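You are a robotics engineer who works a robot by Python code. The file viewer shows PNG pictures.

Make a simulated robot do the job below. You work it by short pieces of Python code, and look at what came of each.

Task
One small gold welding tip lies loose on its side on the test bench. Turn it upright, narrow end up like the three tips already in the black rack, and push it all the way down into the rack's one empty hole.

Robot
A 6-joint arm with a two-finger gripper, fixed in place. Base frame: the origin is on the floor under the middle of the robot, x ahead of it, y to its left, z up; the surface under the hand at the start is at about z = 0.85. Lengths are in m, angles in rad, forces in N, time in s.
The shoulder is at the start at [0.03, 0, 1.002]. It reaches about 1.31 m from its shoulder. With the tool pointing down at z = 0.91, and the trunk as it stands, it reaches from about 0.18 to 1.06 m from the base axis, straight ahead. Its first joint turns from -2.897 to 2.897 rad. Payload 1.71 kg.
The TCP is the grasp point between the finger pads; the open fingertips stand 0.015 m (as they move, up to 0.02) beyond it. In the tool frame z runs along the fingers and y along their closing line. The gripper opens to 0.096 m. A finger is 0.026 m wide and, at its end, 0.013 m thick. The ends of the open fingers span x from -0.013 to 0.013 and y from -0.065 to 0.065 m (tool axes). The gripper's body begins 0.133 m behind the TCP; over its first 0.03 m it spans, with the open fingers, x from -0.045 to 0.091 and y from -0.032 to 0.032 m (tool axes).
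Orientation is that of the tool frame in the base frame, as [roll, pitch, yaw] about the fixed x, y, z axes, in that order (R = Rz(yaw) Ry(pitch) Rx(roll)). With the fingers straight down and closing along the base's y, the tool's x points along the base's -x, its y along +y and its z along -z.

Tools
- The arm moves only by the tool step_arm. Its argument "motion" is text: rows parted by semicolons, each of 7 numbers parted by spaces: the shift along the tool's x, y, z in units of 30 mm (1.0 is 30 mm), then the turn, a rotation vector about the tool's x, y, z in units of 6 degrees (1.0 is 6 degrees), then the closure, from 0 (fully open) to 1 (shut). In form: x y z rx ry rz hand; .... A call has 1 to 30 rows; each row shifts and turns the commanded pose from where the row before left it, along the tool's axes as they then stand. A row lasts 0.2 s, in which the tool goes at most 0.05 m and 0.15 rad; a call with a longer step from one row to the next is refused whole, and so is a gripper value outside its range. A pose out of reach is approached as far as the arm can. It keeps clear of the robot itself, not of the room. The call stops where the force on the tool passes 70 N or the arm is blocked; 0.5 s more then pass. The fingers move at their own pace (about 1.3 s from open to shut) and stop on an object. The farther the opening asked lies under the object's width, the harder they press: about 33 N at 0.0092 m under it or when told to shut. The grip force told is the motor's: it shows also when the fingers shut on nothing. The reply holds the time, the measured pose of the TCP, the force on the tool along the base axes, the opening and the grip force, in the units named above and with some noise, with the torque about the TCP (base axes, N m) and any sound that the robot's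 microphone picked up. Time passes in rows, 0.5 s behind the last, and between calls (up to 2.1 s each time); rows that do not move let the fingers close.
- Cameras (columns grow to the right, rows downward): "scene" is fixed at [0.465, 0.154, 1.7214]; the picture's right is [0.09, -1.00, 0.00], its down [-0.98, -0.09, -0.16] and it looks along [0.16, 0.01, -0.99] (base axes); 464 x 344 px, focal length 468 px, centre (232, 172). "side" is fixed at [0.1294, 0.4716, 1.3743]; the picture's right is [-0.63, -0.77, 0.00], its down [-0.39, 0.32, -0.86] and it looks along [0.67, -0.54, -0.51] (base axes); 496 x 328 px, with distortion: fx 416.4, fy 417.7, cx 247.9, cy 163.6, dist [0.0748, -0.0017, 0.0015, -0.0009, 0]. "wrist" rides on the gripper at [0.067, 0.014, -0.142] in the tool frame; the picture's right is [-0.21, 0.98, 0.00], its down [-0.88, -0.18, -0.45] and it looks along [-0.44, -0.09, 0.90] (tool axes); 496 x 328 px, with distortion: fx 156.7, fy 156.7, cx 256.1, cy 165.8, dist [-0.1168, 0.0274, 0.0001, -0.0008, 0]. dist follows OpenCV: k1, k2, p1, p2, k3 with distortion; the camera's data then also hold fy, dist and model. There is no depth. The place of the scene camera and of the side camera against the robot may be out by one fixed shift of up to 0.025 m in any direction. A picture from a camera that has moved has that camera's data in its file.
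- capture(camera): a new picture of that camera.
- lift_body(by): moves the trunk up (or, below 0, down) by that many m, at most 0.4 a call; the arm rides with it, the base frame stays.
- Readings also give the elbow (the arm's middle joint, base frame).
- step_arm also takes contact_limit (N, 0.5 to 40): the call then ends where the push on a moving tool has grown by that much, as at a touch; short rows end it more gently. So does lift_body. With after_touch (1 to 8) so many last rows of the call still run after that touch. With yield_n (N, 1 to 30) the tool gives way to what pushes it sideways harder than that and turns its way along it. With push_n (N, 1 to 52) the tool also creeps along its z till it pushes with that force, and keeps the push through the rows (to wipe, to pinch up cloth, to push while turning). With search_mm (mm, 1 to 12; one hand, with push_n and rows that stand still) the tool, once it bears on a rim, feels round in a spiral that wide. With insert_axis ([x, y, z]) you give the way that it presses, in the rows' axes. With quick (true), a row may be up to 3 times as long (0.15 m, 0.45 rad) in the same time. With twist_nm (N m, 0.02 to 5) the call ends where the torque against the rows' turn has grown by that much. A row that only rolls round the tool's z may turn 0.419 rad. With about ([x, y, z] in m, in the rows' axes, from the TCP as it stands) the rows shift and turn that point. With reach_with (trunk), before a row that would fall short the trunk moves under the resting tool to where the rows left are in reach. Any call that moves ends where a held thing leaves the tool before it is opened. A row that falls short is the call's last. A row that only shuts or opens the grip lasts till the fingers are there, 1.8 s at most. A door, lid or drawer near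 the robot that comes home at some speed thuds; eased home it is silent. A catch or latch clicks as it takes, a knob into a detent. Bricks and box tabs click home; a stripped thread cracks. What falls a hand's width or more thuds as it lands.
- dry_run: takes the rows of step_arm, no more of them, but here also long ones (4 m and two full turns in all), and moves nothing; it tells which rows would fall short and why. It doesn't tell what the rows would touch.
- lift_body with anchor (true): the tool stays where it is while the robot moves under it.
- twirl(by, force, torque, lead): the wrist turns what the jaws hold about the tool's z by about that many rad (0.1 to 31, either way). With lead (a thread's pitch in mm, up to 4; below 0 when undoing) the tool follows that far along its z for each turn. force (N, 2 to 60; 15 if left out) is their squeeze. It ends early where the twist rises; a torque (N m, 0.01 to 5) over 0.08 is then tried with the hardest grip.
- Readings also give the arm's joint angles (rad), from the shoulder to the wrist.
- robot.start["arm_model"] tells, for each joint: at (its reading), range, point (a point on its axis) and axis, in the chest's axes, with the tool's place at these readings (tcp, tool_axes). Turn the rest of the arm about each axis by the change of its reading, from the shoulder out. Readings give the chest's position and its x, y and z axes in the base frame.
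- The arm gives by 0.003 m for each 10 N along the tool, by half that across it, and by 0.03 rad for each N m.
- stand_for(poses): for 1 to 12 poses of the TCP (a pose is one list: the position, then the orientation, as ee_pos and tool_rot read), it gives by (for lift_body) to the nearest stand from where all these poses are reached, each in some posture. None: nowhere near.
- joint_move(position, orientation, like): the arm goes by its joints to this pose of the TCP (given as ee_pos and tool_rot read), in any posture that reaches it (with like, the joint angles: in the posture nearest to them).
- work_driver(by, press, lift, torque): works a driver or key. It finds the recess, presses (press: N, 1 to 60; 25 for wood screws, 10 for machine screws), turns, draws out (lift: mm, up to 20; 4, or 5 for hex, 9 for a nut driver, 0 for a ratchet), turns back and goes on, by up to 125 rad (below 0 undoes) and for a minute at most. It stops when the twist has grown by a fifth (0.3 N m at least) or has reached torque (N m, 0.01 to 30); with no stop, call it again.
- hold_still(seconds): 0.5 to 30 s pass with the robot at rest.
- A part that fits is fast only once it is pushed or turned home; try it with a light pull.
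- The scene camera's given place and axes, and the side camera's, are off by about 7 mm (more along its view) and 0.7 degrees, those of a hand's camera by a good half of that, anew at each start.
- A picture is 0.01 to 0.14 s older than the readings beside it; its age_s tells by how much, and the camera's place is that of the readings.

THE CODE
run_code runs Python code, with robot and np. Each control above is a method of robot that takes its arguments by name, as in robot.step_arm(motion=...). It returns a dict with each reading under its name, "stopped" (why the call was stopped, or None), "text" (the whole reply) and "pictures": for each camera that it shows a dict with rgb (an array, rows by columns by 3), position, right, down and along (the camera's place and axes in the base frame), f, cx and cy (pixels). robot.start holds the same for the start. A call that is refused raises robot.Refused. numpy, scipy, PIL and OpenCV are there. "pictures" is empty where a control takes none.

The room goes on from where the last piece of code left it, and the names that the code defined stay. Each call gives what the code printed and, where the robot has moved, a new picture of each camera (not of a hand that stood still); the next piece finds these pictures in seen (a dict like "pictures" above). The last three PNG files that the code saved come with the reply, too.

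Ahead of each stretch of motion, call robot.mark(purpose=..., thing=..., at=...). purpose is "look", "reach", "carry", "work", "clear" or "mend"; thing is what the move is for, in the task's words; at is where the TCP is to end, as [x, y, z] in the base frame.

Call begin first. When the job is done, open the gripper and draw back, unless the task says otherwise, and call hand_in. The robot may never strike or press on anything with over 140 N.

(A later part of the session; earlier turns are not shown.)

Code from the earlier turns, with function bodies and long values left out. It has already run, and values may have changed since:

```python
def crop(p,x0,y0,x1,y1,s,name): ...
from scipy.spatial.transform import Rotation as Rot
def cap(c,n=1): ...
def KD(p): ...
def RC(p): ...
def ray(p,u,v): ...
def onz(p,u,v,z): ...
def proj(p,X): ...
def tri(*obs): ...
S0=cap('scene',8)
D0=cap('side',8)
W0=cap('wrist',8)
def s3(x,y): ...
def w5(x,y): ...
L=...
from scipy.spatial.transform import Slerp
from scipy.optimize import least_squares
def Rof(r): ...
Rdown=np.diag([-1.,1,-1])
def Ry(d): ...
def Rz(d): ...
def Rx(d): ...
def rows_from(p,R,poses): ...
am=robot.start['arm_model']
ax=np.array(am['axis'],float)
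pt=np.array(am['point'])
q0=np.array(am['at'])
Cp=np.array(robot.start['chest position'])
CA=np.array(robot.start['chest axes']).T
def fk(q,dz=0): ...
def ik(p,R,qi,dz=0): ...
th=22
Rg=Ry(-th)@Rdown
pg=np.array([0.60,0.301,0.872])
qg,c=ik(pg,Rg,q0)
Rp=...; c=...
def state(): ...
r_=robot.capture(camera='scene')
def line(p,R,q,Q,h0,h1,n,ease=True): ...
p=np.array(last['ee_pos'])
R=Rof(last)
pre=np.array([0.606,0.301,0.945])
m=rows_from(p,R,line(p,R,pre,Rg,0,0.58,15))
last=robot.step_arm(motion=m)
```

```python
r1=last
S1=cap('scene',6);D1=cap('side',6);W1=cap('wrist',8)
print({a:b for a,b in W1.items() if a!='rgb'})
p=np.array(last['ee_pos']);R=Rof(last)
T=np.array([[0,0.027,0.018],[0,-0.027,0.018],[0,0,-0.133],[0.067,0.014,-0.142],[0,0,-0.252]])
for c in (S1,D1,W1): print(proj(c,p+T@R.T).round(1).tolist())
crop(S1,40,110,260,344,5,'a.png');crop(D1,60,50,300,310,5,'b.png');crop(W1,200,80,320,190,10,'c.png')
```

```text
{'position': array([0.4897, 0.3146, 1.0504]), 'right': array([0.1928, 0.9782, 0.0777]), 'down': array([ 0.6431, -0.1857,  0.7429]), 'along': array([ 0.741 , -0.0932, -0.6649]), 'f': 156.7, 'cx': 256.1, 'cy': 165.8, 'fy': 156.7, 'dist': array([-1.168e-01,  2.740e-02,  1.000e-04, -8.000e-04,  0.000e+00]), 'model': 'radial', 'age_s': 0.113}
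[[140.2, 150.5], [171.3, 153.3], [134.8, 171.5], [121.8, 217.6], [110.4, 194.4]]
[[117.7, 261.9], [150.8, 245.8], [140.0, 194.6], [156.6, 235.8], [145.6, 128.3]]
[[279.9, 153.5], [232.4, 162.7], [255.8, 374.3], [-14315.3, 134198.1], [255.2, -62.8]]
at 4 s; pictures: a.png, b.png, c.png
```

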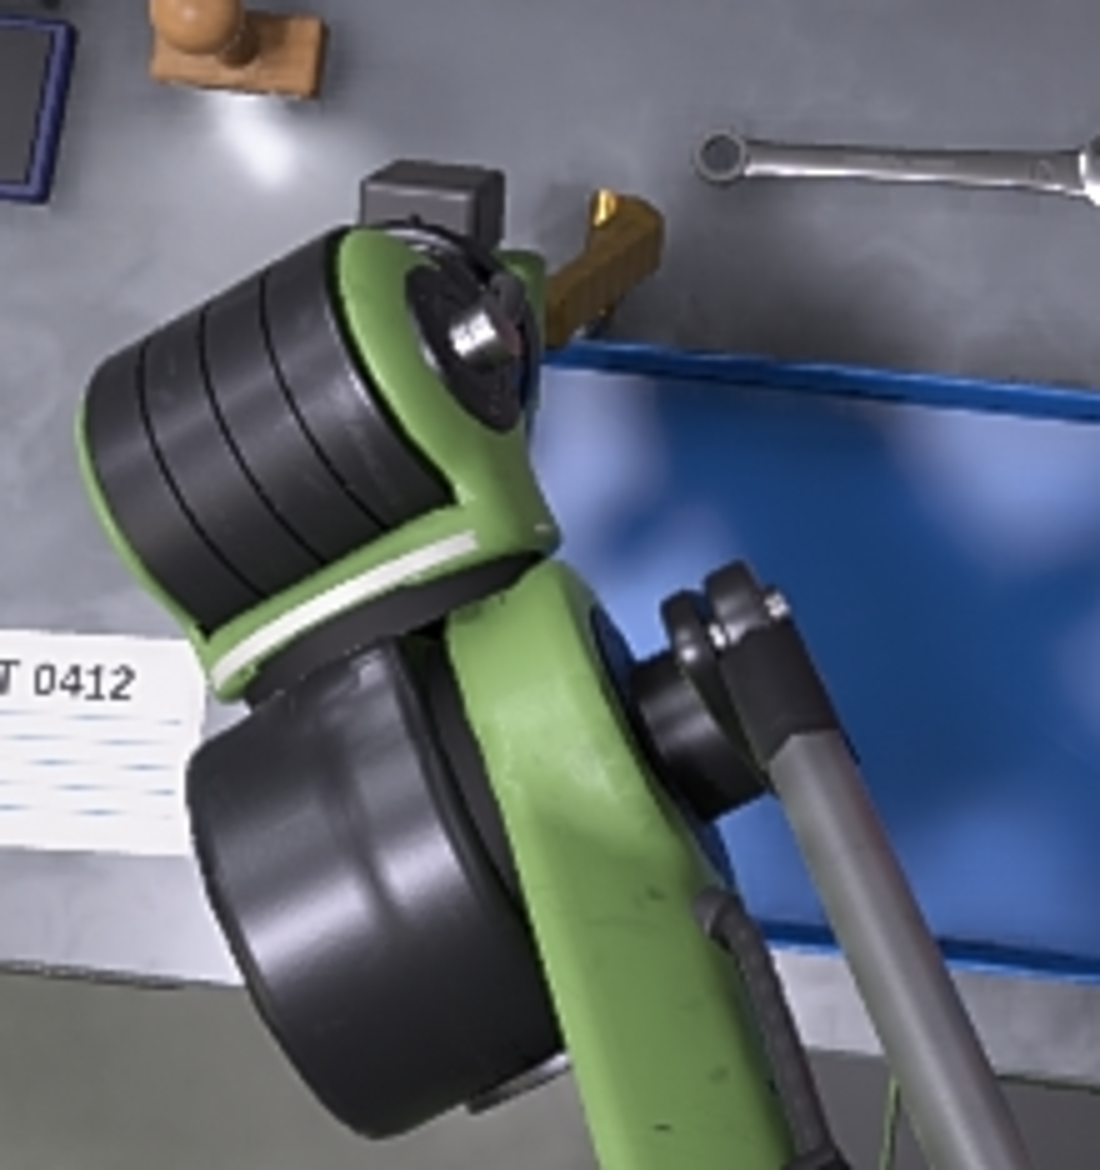

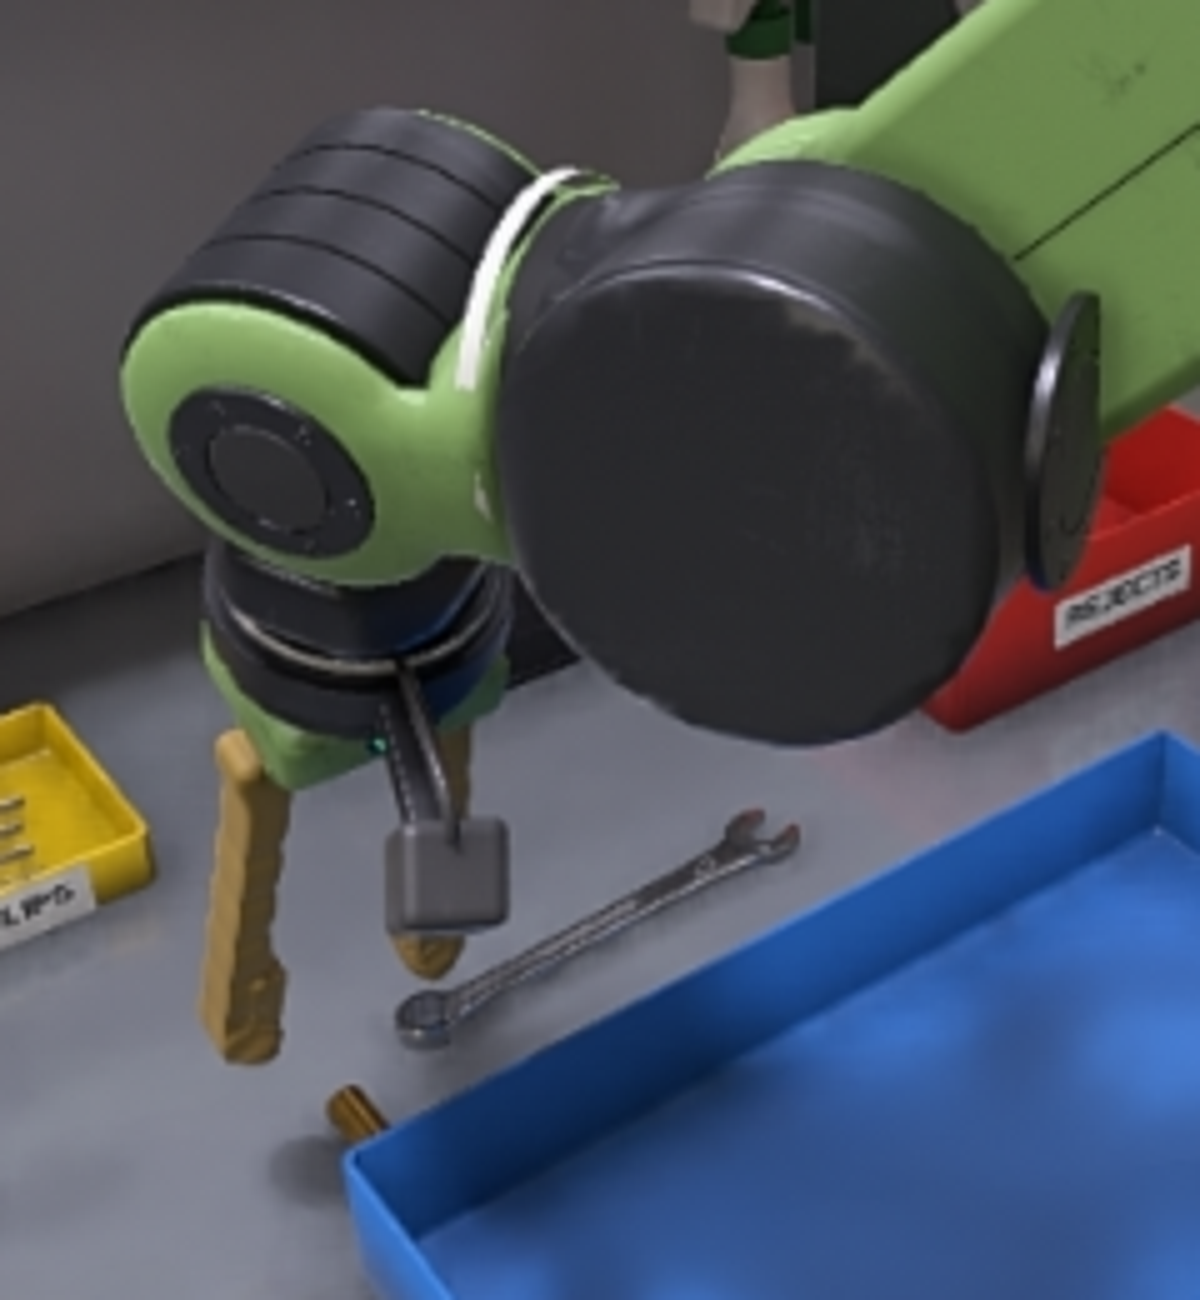

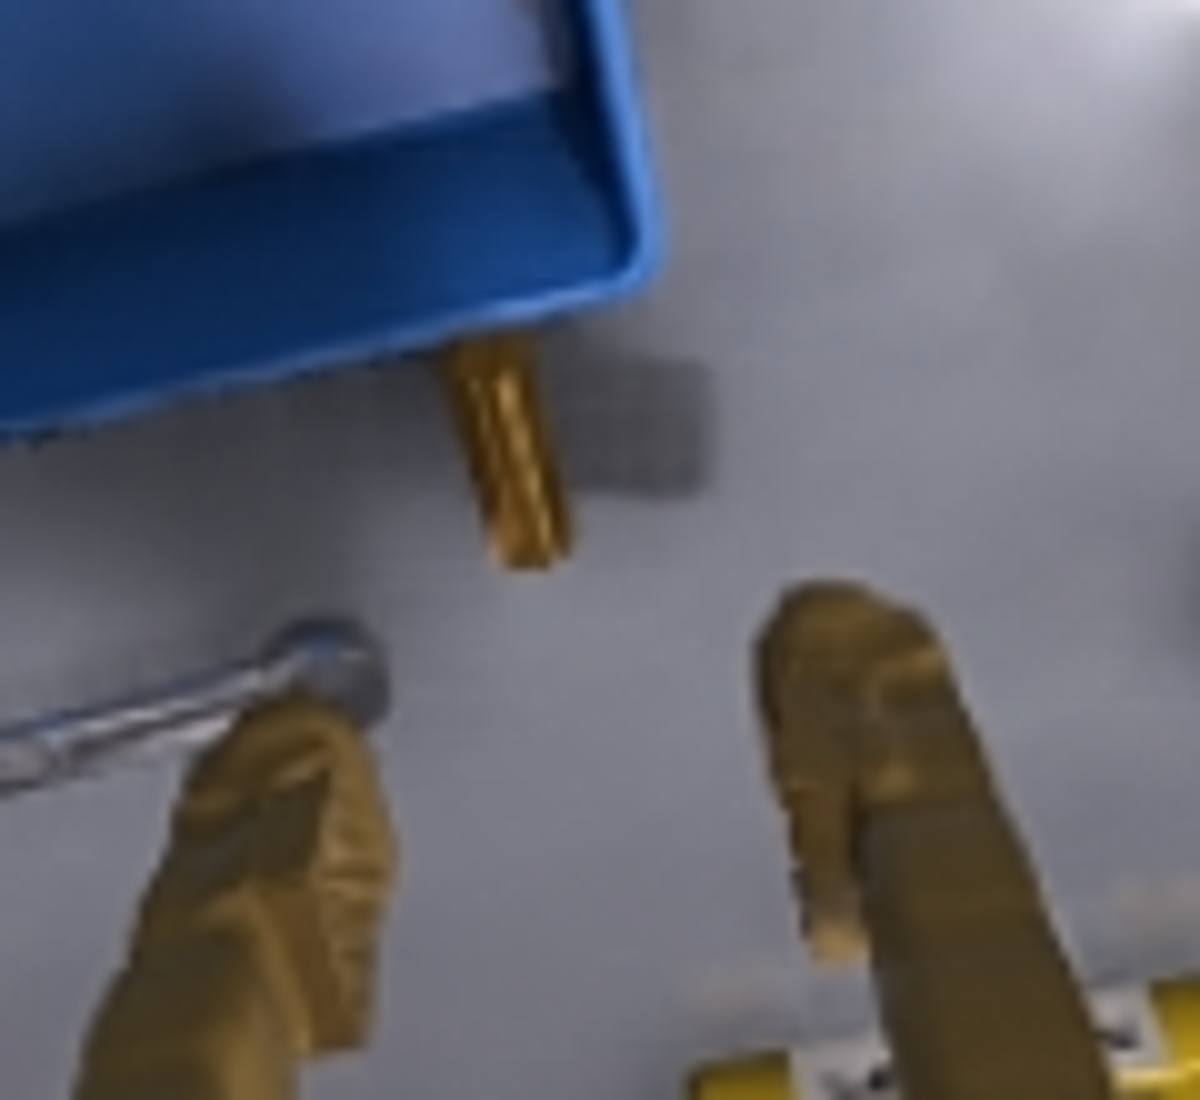

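```python
crop(W1,0,60,200,260,7,'a.png');crop(W1,170,110,390,240,7,'b.png');crop(W0,335,90,470,220,11,'c.png')
for z in (0.85,0.857,0.864):
    print(z,onz(W1,249.0,114.5,z).round(4),onz(W1,253.2,135,z).round(4))
print(tri((W1,253.2,135.5),(W0,*w5(1131,648)),(S0,130+386/12,130+220/12)))
print(tri((W1,265.5,108.5),(W0,*w5(1330,517)),(S0,*s3(423,531))))
for uv in [(232.5,169),(278.5,159),(237,184.5),(281.2,176.2)]:
    o,d=ray(W1,*uv);o=R.T@(o-p);d=R.T@d
    print([(o+d*(z-o[2])/d[2]).round(4).tolist() for z in (-0.015,-0.01)])
o,d=ray(S1,40+450/5,110+165/5);o=R.T@(o-p);d=R.T@d;print([(o+d*(z-o[2])/d[2]).round(4).tolist() for z in (-0.13,-0.16,-0.19)])
```

```text
0.85 [0.6034 0.2979 0.85  ] [0.6402 0.2962 0.85  ]
0.857 [0.5994 0.2984 0.857 ] [0.6349 0.2968 0.857 ]
0.864 [0.5954 0.299  0.864 ] [0.6297 0.2975 0.864 ]
(array([0.6325, 0.2988, 0.8644]), [0.0024, 0.0014, 0.0015])
(array([0.5694, 0.3221, 0.9069]), [0.0022, 0.0001, 0.0022])
[[0.008, -0.0201, -0.015], [0.0057, -0.0214, -0.01]]
[[0.0092, 0.0225, -0.015], [0.0069, 0.0228, -0.01]]
[[-0.0091, -0.0204, -0.015], [-0.0121, -0.0218, -0.01]]
[[-0.0088, 0.0224, -0.015], [-0.0118, 0.0227, -0.01]]
[[-0.0396, 0.0091, -0.13], [-0.0453, 0.0017, -0.16], [-0.051, -0.0056, -0.19]]
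at 4 s; pictures: a.png, b.png, c.png
```

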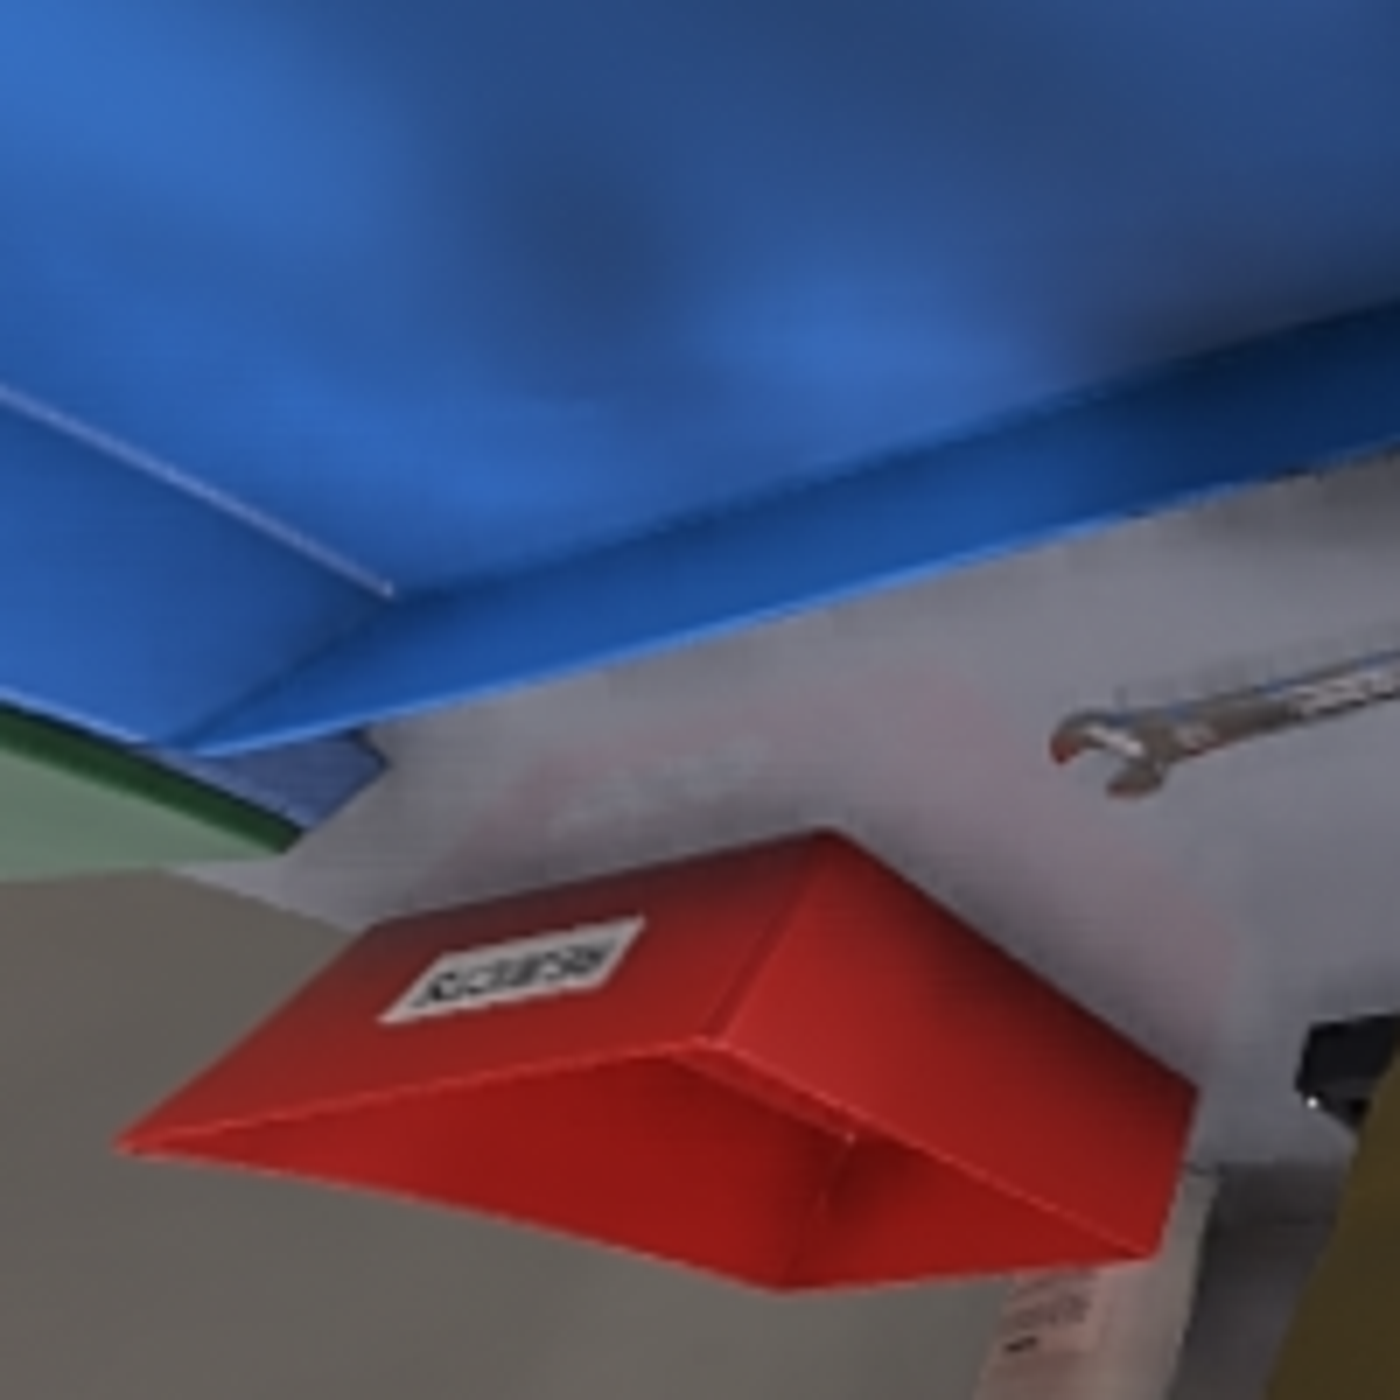

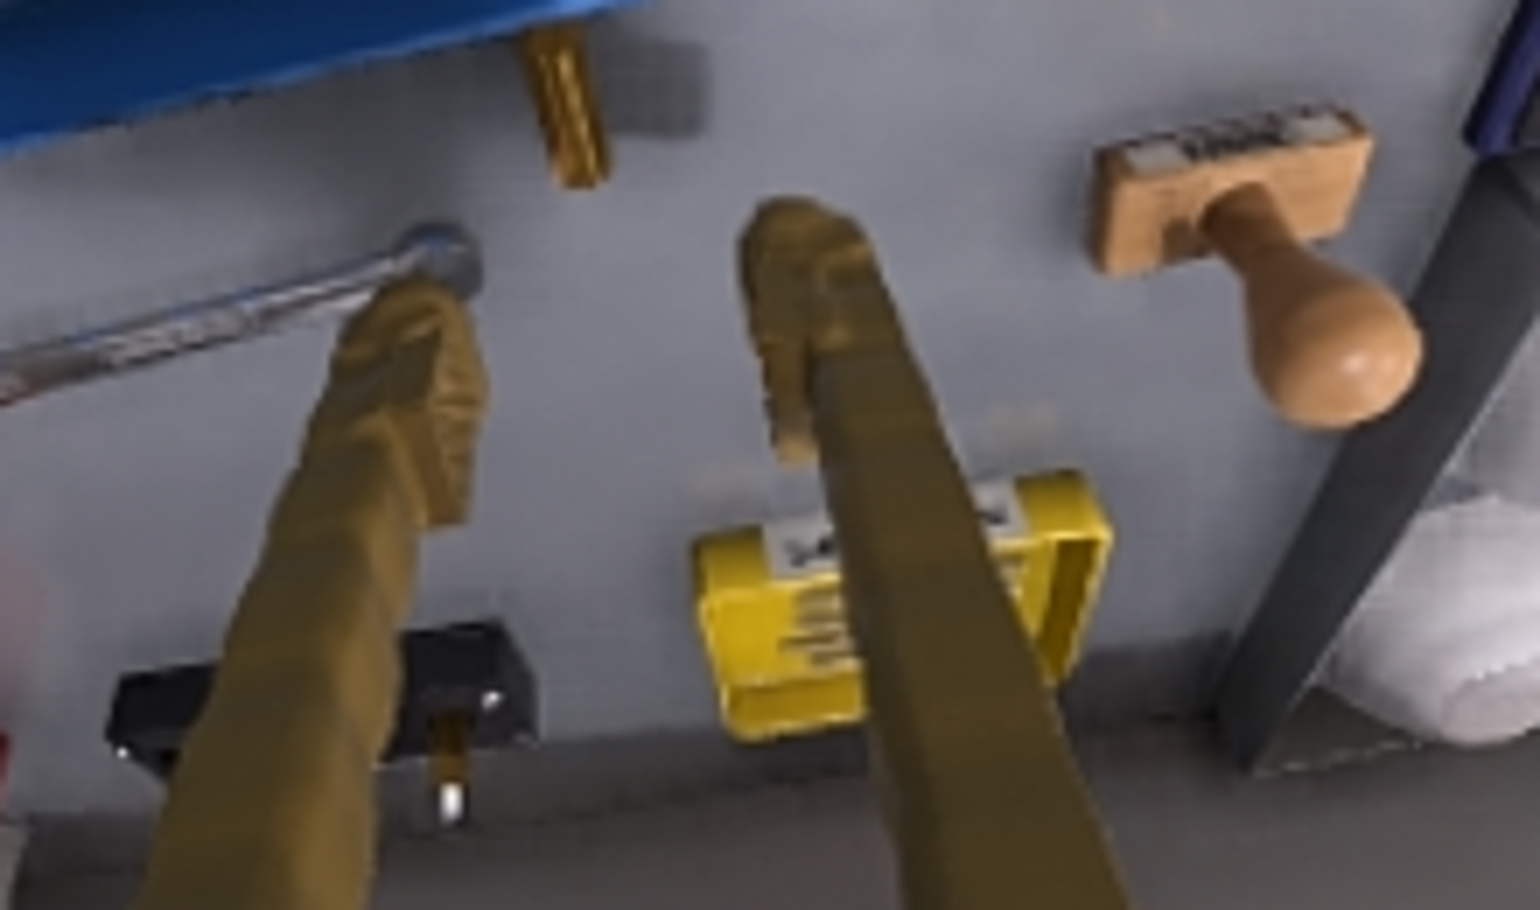

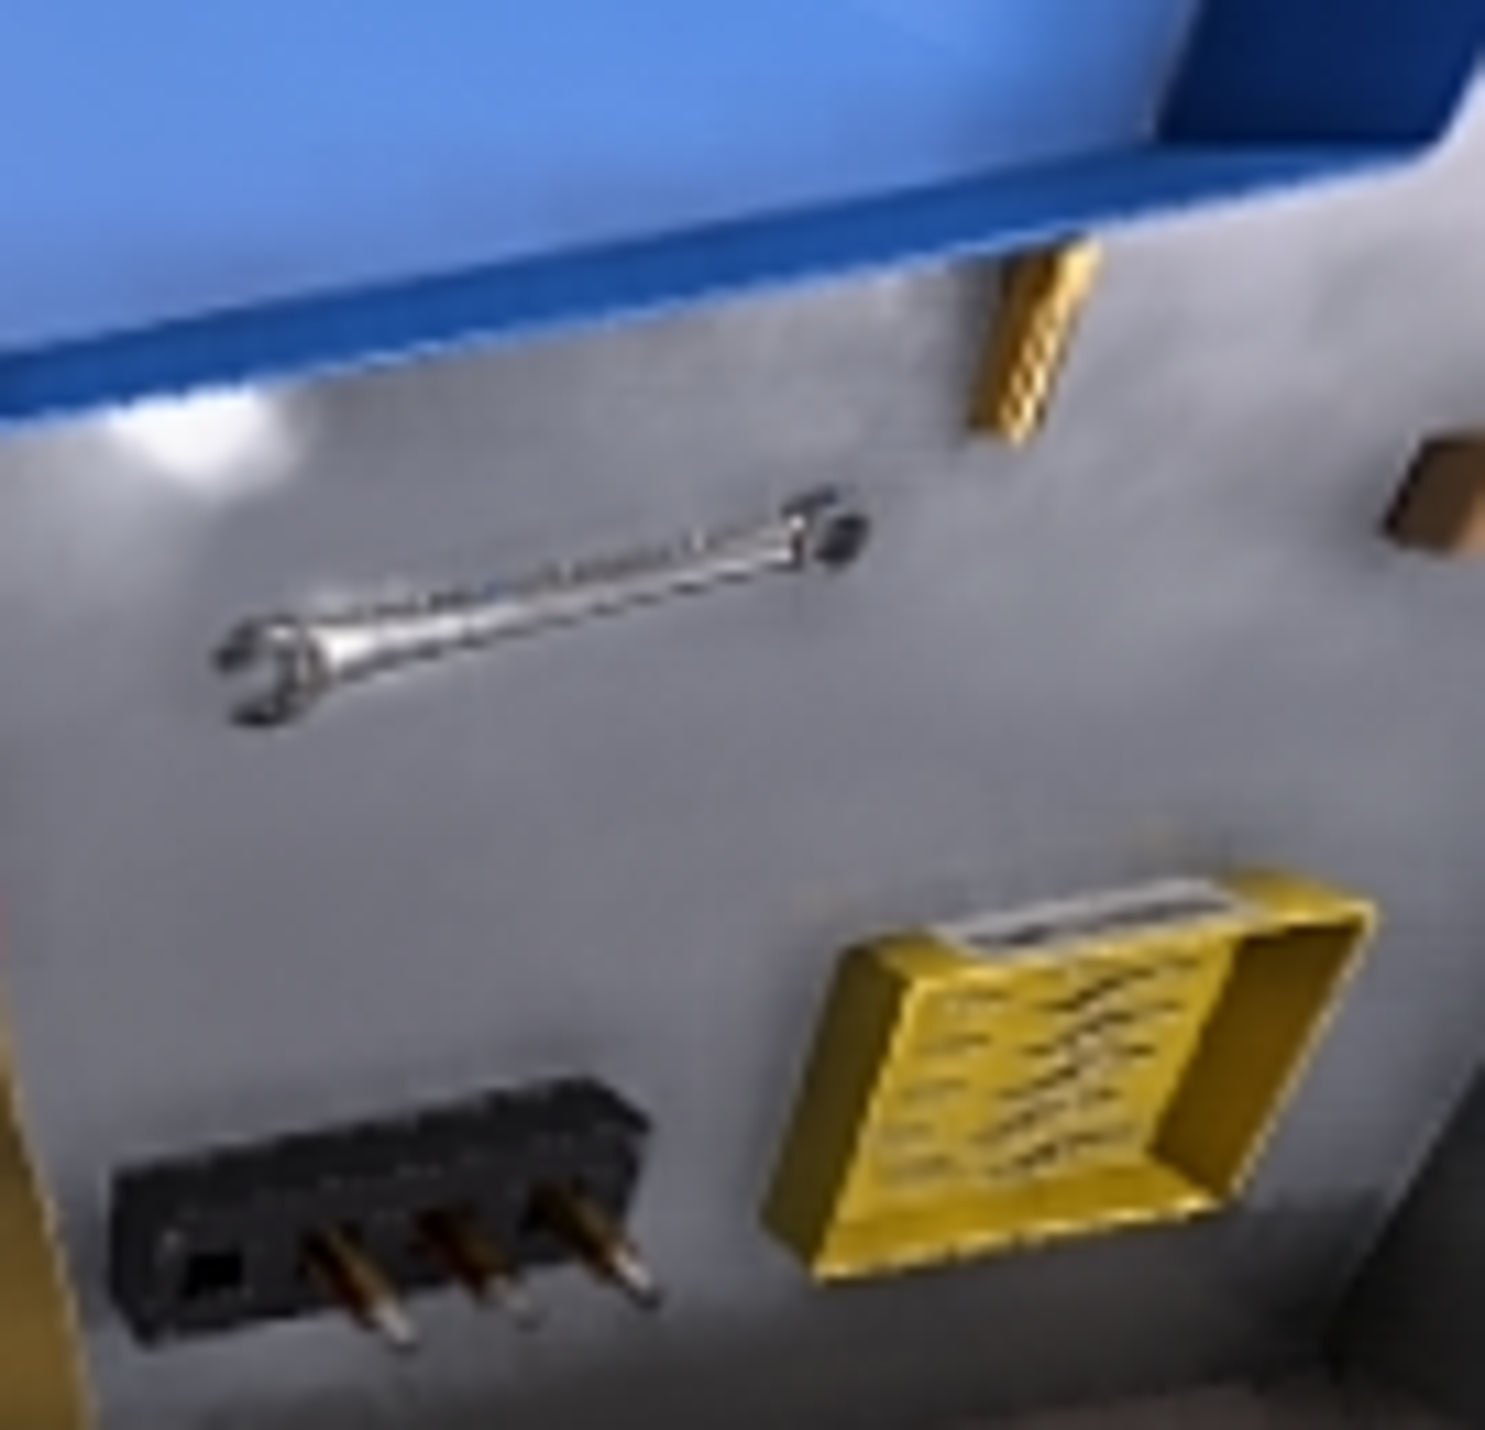

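```python
def a7(x,y): return (x/7,60+y/7)
def b7(x,y): return (170+x/7,110+y/7)
def c11(x,y): return (335+x/11,90+y/11)
def d14(x,y): return (105+x/14,150+y/14)
OB={}
for k,(a,b,c) in L.items():
    OB[k]={n:v for n,v in zip(('S','D','W0'),(a,b,c)) if v}
def add(k,**kw): OB.setdefault(k,{}).update(kw)
add('blue_far_left',W1=(265.5,108.5));add('blue_far_right',W1=a7(185,757));add('blue_in_far_right',W1=a7(394,594))
add('red_near_left',W1=a7(712,1042));add('red_near_right',W1=a7(112,1150));add('red_far_right',W1=a7(780,1293));add('red_far_left',W1=a7(1157,1256))
add('red_nl_bot',W1=a7(825,827),D=s3(753,589),S=s3(958,439))
add('ring',W1=b7(436,262));add('tip1top',W1=b7(450,820));add('sc_nl',W1=b7(491,697));add('sc_nr',W1=b7(122,752),W0=c11(172,1240))
add('tipbase',W1=(253.2,135.0));OB['tipbase']['W0']=c11(1003,437)
add('yel_far_right',W1=b7(733,741))
add('yel_near_left',W1=b7(1110,527),W0=c11(1376,905),S=s3(314,179),D=s3(44,742))
add('yel_near_right',W1=b7(700,594),W0=c11(914,982),S=s3(517,197),D=s3(268,648))
add('rack_nl_bot',W1=b7(497,618),W0=c11(590,1075),S=(200+108/10,15+457/10),D=d14(232,757))
add('rack_nr_bot',W1=b7(120,675),W0=c11(112,1168),S=(200+875/10,15+537/10),D=d14(1107,402))
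add('stamp_knob',W1=b7(1337,350),S=s3(237,336),D=s3(44,832))
CAM={'S':S0,'D':D0,'W0':W0,'W1':W1}
# tool-frame landmarks seen by the wrist camera (pad corners)
TL=[((232.5,169),(1,-1)),((278.5,159),(1,1)),((237,184.5),(-1,-1)),((281.2,176.2),(-1,1))]
p1=np.array(r1['ee_pos']);R1=Rof(r1)
def adj(c,x):
    c=dict(c);Rc=RC(c);U,_,Vt=np.linalg.svd(Rc);Rc=U@Vt
    c['position']=np.array(c['position'])+Rc@x[:3]
    Rc=Rc@Rot.from_rotvec(x[3:6]).as_matrix()
    c['right'],c['down'],c['along']=Rc.T;return c
def BA(extra=None):
    keys=list(OB);ws=[k for k in CAM if k[0]=='W']
    X0=np.array([tri(*[(CAM[c],*uv) for c,uv in OB[k].items()])[0] for k in keys])
    n0=21+6*len(ws)
    def cams(x):
        C={'S':adj(CAM['S'],x[0:6]),'D':adj(CAM['D'],x[6:12])}
        for i,w in enumerate(ws): C[w]=adj(CAM[w],x[12:18]+x[21+6*i:27+6*i])
        return C
    def f(x):
        C=cams(x);X=x[n0:].reshape(-1,3);r=[]
        for k,Xk in zip(keys,X):
            for c,uv in OB[k].items(): r+=list((proj(C[c],Xk)[0]-uv)/0.5)
        for uv,(sx,sy) in TL: r+=list((proj(adj(W1,x[12:18]),p1+R1@(np.array([0.009*sx,0.021*sy,-0.015])+x[18:21]*[sx,sy,1]))[0]-uv)/0.6)
        r+=list(x[:21]/np.array([.015]*3+[.012]*3+[.015]*3+[.012]*3+[.003]*3+[.006]*3+[.002,.001,.003]))
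        r+=list(x[21:n0]/np.array(([.0005]*3+[.002]*3)*len(ws)))
        if extra: r+=extra(dict(zip(keys,X)),C)
        return np.array(r)
    s=least_squares(f,np.r_[np.zeros(n0),X0.ravel()],loss='soft_l1',x_scale=0.01)
    return s.x[:n0],cams(s.x),dict(zip(keys,s.x[n0:].reshape(-1,3))),s
x,C,X,s=BA()
print(x.round(4),np.sqrt(np.mean(s.fun**2)))
for k in X: print(k,X[k].round(4),{c:(proj(C[c],X[k])[0]-uv).round(1).tolist() for c,uv in OB[k].items()})
zt=X['tipbase'][2]
for q in [(386,220),(347,515),(343,565)]: print(onz(C['S'],130+q[0]/12,130+q[1]/12,zt))
print(onz(C['W1'],249.0,114.5,zt).round(4),onz(C['W1'],253.2,135,zt).round(4))
```

```text
[ 0.007   0.0048  0.0059  0.008  -0.0016 -0.0145  0.0092 -0.0001  0.0019
 -0.0165  0.004  -0.0051  0.0003  0.0002  0.001   0.0001 -0.0096 -0.0006
 -0.0003  0.0002 -0.0002 -0.     -0.0001  0.      0.0005 -0.0005 -0.0006
  0.      0.0001  0.     -0.0005 -0.      0.0002] 0.6631485242603075
blue_far_left [0.5713 0.3188 0.9014] {'S': [-0.1, -0.3], 'D': [-0.1, -0.3], 'W0': [0.0, 0.2], 'W1': [-0.2, -0.6]}
blue_far_right [ 0.5721 -0.0179  0.9006] {'S': [-0.0, 0.0], 'D': [-0.1, -0.4], 'W0': [-0.1, -0.2], 'W1': [0.0, -0.1]}
blue_near_right [ 0.3757 -0.0184  0.9017] {'S': [-0.2, -0.2], 'D': [0.3, -0.0], 'W0': [0.0, 0.0]}
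blue_in_far_right [ 0.5683 -0.0153  0.8551] {'S': [0.2, -0.3], 'D': [-0.5, 0.5], 'W1': [-0.2, -0.0]}
red_near_left [0.6686 0.0096 0.923 ] {'S': [0.5, 0.2], 'D': [-1.3, 1.2], 'W1': [-0.1, 0.4]}
red_near_right [ 0.6707 -0.1836  0.9194] {'S': [-0.2, -0.1], 'D': [0.0, -0.5], 'W0': [-0.1, 0.3], 'W1': [-0.1, -0.6]}
red_far_right [ 0.8573 -0.1837  0.9187] {'S': [-0.0, -0.0], 'D': [-0.0, -0.3], 'W0': [-0.0, -0.1], 'W1': [-0.0, -0.2]}
red_far_left [0.8565 0.0035 0.918 ] {'S': [0.2, 0.3], 'D': [-0.5, -0.5], 'W1': [0.1, -0.2]}
ring [0.653  0.2565 0.8566] {'S': [0.3, 0.1], 'D': [0.4, 1.6], 'W0': [0.2, 0.1], 'W1': [0.3, 0.9]}
rack_hole [0.8431 0.094  0.8757] {'S': [0.1, 0.0], 'D': [0.0, 0.1], 'W0': [0.1, 0.2]}
tip3top [0.8442 0.1294 0.9129] {'S': [0.0, 0.1], 'D': [-0.0, 0.0], 'W0': [-0.0, 0.1]}
tip1top [0.845  0.1995 0.9136] {'S': [-0.0, -0.0], 'D': [-0.1, 0.1], 'W0': [-0.3, -0.5], 'W1': [0.1, 0.9]}
sc_fl [0.8586 0.2214 0.8801] {'S': [-0.2, -0.1], 'D': [0.2, 0.0]}
sc_nl [0.8254 0.2203 0.878 ] {'S': [-0.1, -0.1], 'D': [0.4, 0.0], 'W1': [0.2, -0.0]}
sc_fr [0.8602 0.0813 0.8791] {'S': [0.0, 0.0], 'D': [-0.1, -0.0]}
sc_nr [0.825  0.0808 0.8785] {'S': [0.2, -0.2], 'D': [0.4, -0.0], 'W1': [0.2, -0.2], 'W0': [0.6, -0.1]}
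tipbase [0.6345 0.2956 0.8584] {'S': [0.0, 0.0], 'D': [0.2, -0.1], 'W0': [-0.2, -0.4], 'W1': [0.5, 0.1]}
yel_far_right [0.8985 0.2963 0.8741] {'S': [0.0, 0.1], 'D': [0.0, -0.3], 'W0': [0.0, 0.2], 'W1': [0.1, -0.5]}
bench_corner [ 0.3349 -0.1995  0.8496] {'D': [-0.1, 0.0], 'W0': [-0.1, -0.1]}
red_nl_bot [0.67   0.0028 0.8533] {'W1': [0.5, 0.7], 'D': [0.5, 0.1], 'S': [-0.0, 0.3]}
yel_near_left [0.7895 0.4233 0.8748] {'W1': [-0.9, 0.0], 'W0': [-0.0, -0.1], 'S': [-0.0, 0.3], 'D': [-0.5, -0.2]}
yel_near_right [0.7912 0.2969 0.8742] {'W1': [-0.2, 1.0], 'W0': [-0.5, 0.7], 'S': [-1.3, 0.2], 'D': [0.1, 0.3]}
rack_nl_bot [0.8191 0.2245 0.8513] {'W1': [0.2, 0.0], 'W0': [0.2, -0.2], 'S': [0.4, -0.1], 'D': [-0.0, 0.1]}
rack_nr_bot [0.8197 0.0755 0.8499] {'W1': [-0.3, 0.0], 'W0': [0.2, -0.1], 'S': [-0.0, -0.4], 'D': [0.2, 0.3]}
stamp_knob [0.6734 0.442  0.912 ] {'W1': [-0.2, -0.2], 'S': [-0.2, 0.1], 'D': [-0.1, -0.2]}
[0.63450986 0.29564215 0.85835599]
[0.5876753  0.29560292 0.85835599]
[0.57986059 0.29519609 0.85835599]
[0.599  0.2968 0.8584] [0.6341 0.2949 0.8584]
at 4 s; pictures: none, as the robot has not moved
```

```python
th=19;Rg=Rz(-1)@Ry(-th)@Rdown
p=np.array(last['ee_pos']);R=Rof(last)
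g=np.array([0.5955,0.296,0.879])
robot.mark(purpose='reach',thing='gold welding tip',at=[0.5955,0.296,0.872])
last=robot.step_arm(motion=rows_from(p,R,line(p,R,g,Rg,0.58,0.70,8)));print(last['text'])
r2=last
W2=cap('wrist',8);D2=cap('side',6);S2=cap('scene',6)
crop(W2,205,115,310,215,11,'a.png');crop(D2,90,220,190,310,12,'b.png');crop(S2,120,125,210,205,12,'c.png')
```

```text
time: 6.3
ee_pos: [0.5949, 0.297, 0.8802]
tool_rot: [3.136, 0.329, 3.122]
wrist_force: [0.0, 0.9, 0.7]
torque: [0.0, -0.01, -0.01]
finger_gap: 0.028
gripper_force: 0.1
joint angles: [-0.567, 0.312, 0.0, 2.435, -0.192, 1.281, 0.614]
elbow: [0.1545, 0.0823, 1.4739]
joints allow a turn about the tool's z of: [2.269, -3.491]
trunk travel left (down, up): [-0.169, 0.221]
chest position: [0.0159, -0.0005, 1.0007]
chest axes: [[0.9999, -0.0001, -0.0157], [0.0001, 1.0, 0.0], [0.0157, 0.0, 0.9999]]
at 6 s; pictures: scene, wrist, side, a.png, b.png, c.png
```

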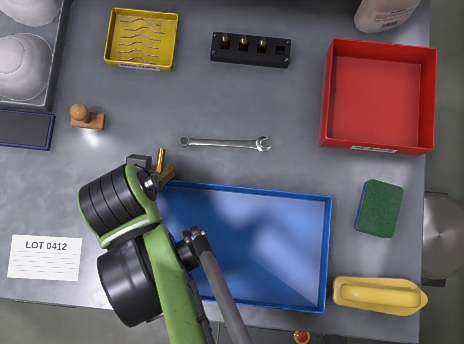

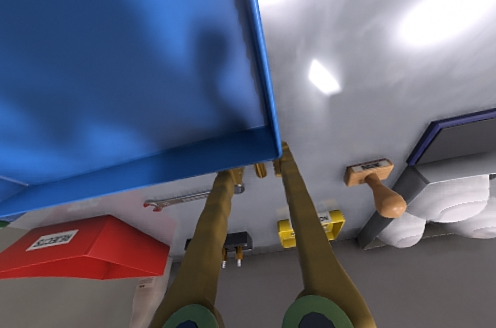

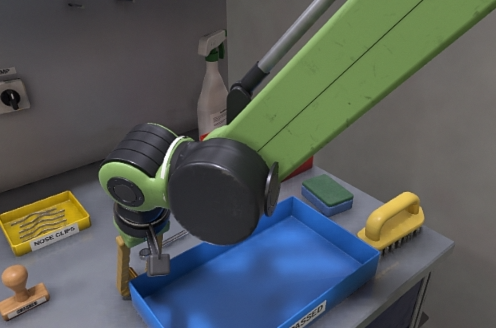

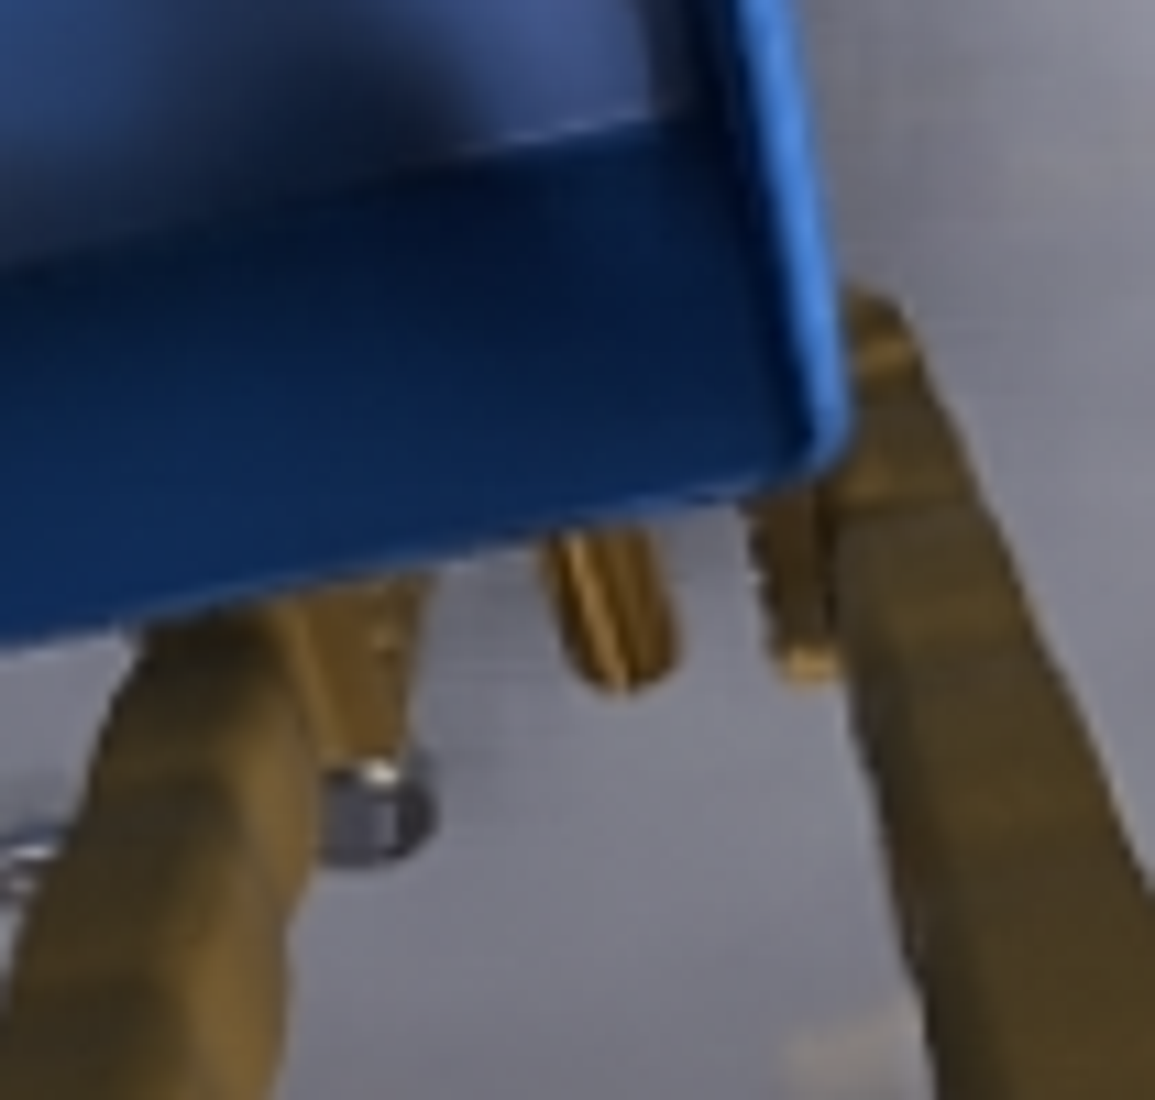

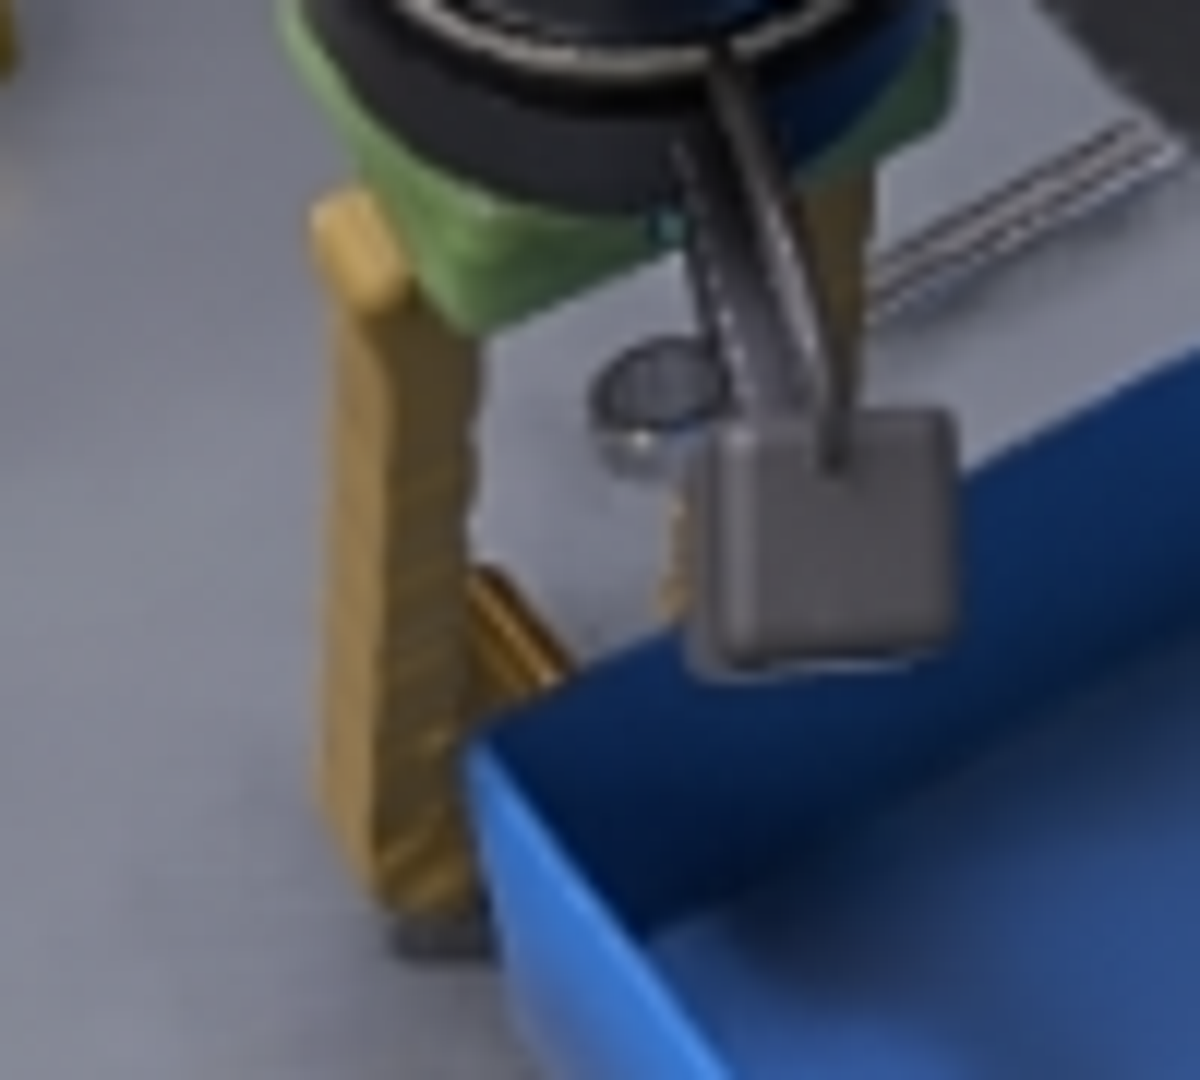

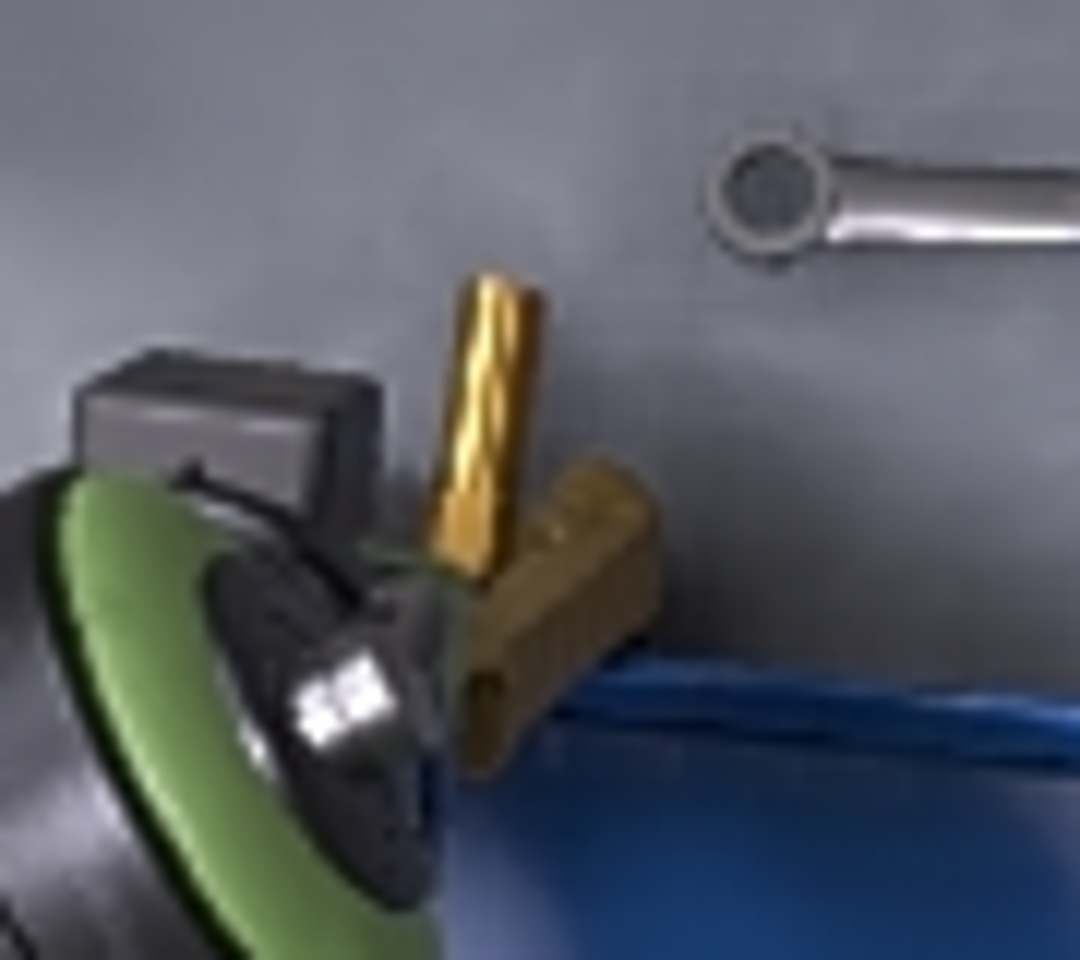

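```python
def a11(x,y): return (205+x/11,115+y/11)
CAM['W2']=W2
add('tipbase',W2=a11(622,645));add('blue_far_left',W2=a11(845,472))
OB['tipbase']['W1']=(253.1,133.8)
x,C,X,s=BA()
print(x[:21].round(4))
for k in ['tipbase','blue_far_left','rack_hole','rack_nl_bot']: print(k,X[k].round(4),{c:(proj(C[c],X[k])[0]-uv).round(1).tolist() for c,uv in OB[k].items()})
rim=onz(C['W2'],*a11(250,600),X['blue_far_left'][2]);print(rim)
p=np.array(last['ee_pos']);R=Rof(last)
print(R.T@(rim-p),R.T@(X['tipbase']-p))
print(onz(C['W2'],*a11(540,550),0.858),onz(C['W2'],*a11(665,540),0.858))
print(onz(C['S'],120+597/12,125+455/12,0.868))
```

```text
[ 0.0066  0.0045  0.0062  0.0074 -0.0011 -0.015   0.0093  0.0002  0.0023
 -0.0161  0.004  -0.0054  0.0002  0.0002  0.001  -0.0001 -0.0093 -0.0009
 -0.0003  0.0002 -0.0002]
tipbase [0.6337 0.2951 0.8581] {'S': [0.2, 0.3], 'D': [0.5, 0.2], 'W0': [-0.4, -0.6], 'W1': [0.2, 0.8], 'W2': [0.6, 0.2]}
blue_far_left [0.5712 0.3187 0.9018] {'S': [-0.2, -0.4], 'D': [-0.3, -0.5], 'W0': [0.1, 0.3], 'W1': [-0.1, -0.5], 'W2': [-0.2, -0.1]}
rack_hole [0.8427 0.0941 0.876 ] {'S': [0.1, 0.0], 'D': [0.0, 0.1], 'W0': [0.1, 0.2]}
rack_nl_bot [0.8185 0.2244 0.8516] {'W1': [0.2, -0.0], 'W0': [0.3, -0.2], 'S': [0.4, -0.1], 'D': [-0.0, 0.1]}
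[0.57200031 0.27429491 0.90177927]
[ 0.01427417 -0.02299422 -0.02780459] [-0.02961145 -0.00133165  0.03345713]
[0.61563208 0.28875868 0.858     ] [0.61794618 0.30220806 0.858     ]
[0.60655143 0.2763784  0.868     ]
at 6 s; pictures: none, as the robot has not moved
```

```python
p=np.array(last['ee_pos']);R=Rof(last)
ps=[];q=p.copy()
for d in [[0.001,-0.0008,-0.002],[0.0007,-0.0006,-0.002]]+[[0,0,-0.001]]*8+[[0,0,0.001]]:
    q=q+d;ps.append((q,R,0.70))
last=robot.step_arm(motion=rows_from(p,R,ps),contact_limit=3,after_touch=1);print(last['text'])
W3=cap('wrist',4);D3=cap('side',4);S3=cap('scene',4)
crop(W3,205,115,310,215,8,'a.png');crop(D3,90,220,190,310,9,'b.png');crop(S3,120,125,210,205,9,'c.png')
```

```text
time: 9.3
ee_pos: [0.5964, 0.2951, 0.8715]
tool_rot: [3.136, 0.329, 3.122]
wrist_force: [0.3, 0.1, -0.2]
torque: [0.01, -0.01, 0.0]
finger_gap: 0.028
gripper_force: 0.1
joint angles: [-0.564, 0.328, 0.0, 2.454, -0.192, 1.281, 0.609]
elbow: [0.1684, 0.0845, 1.4734]
joints allow a turn about the tool's z of: [2.269, -3.491]
a touch in row 10; it went on from row 11
trunk travel left (down, up): [-0.169, 0.221]
chest position: [0.0158, -0.0005, 1.0006]
chest axes: [[0.9999, -0.0001, -0.0156], [0.0001, 1.0, 0.0], [0.0156, 0.0, 0.9999]]
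at 9 s; pictures: scene, wrist, side, a.png, b.png, c.png
```

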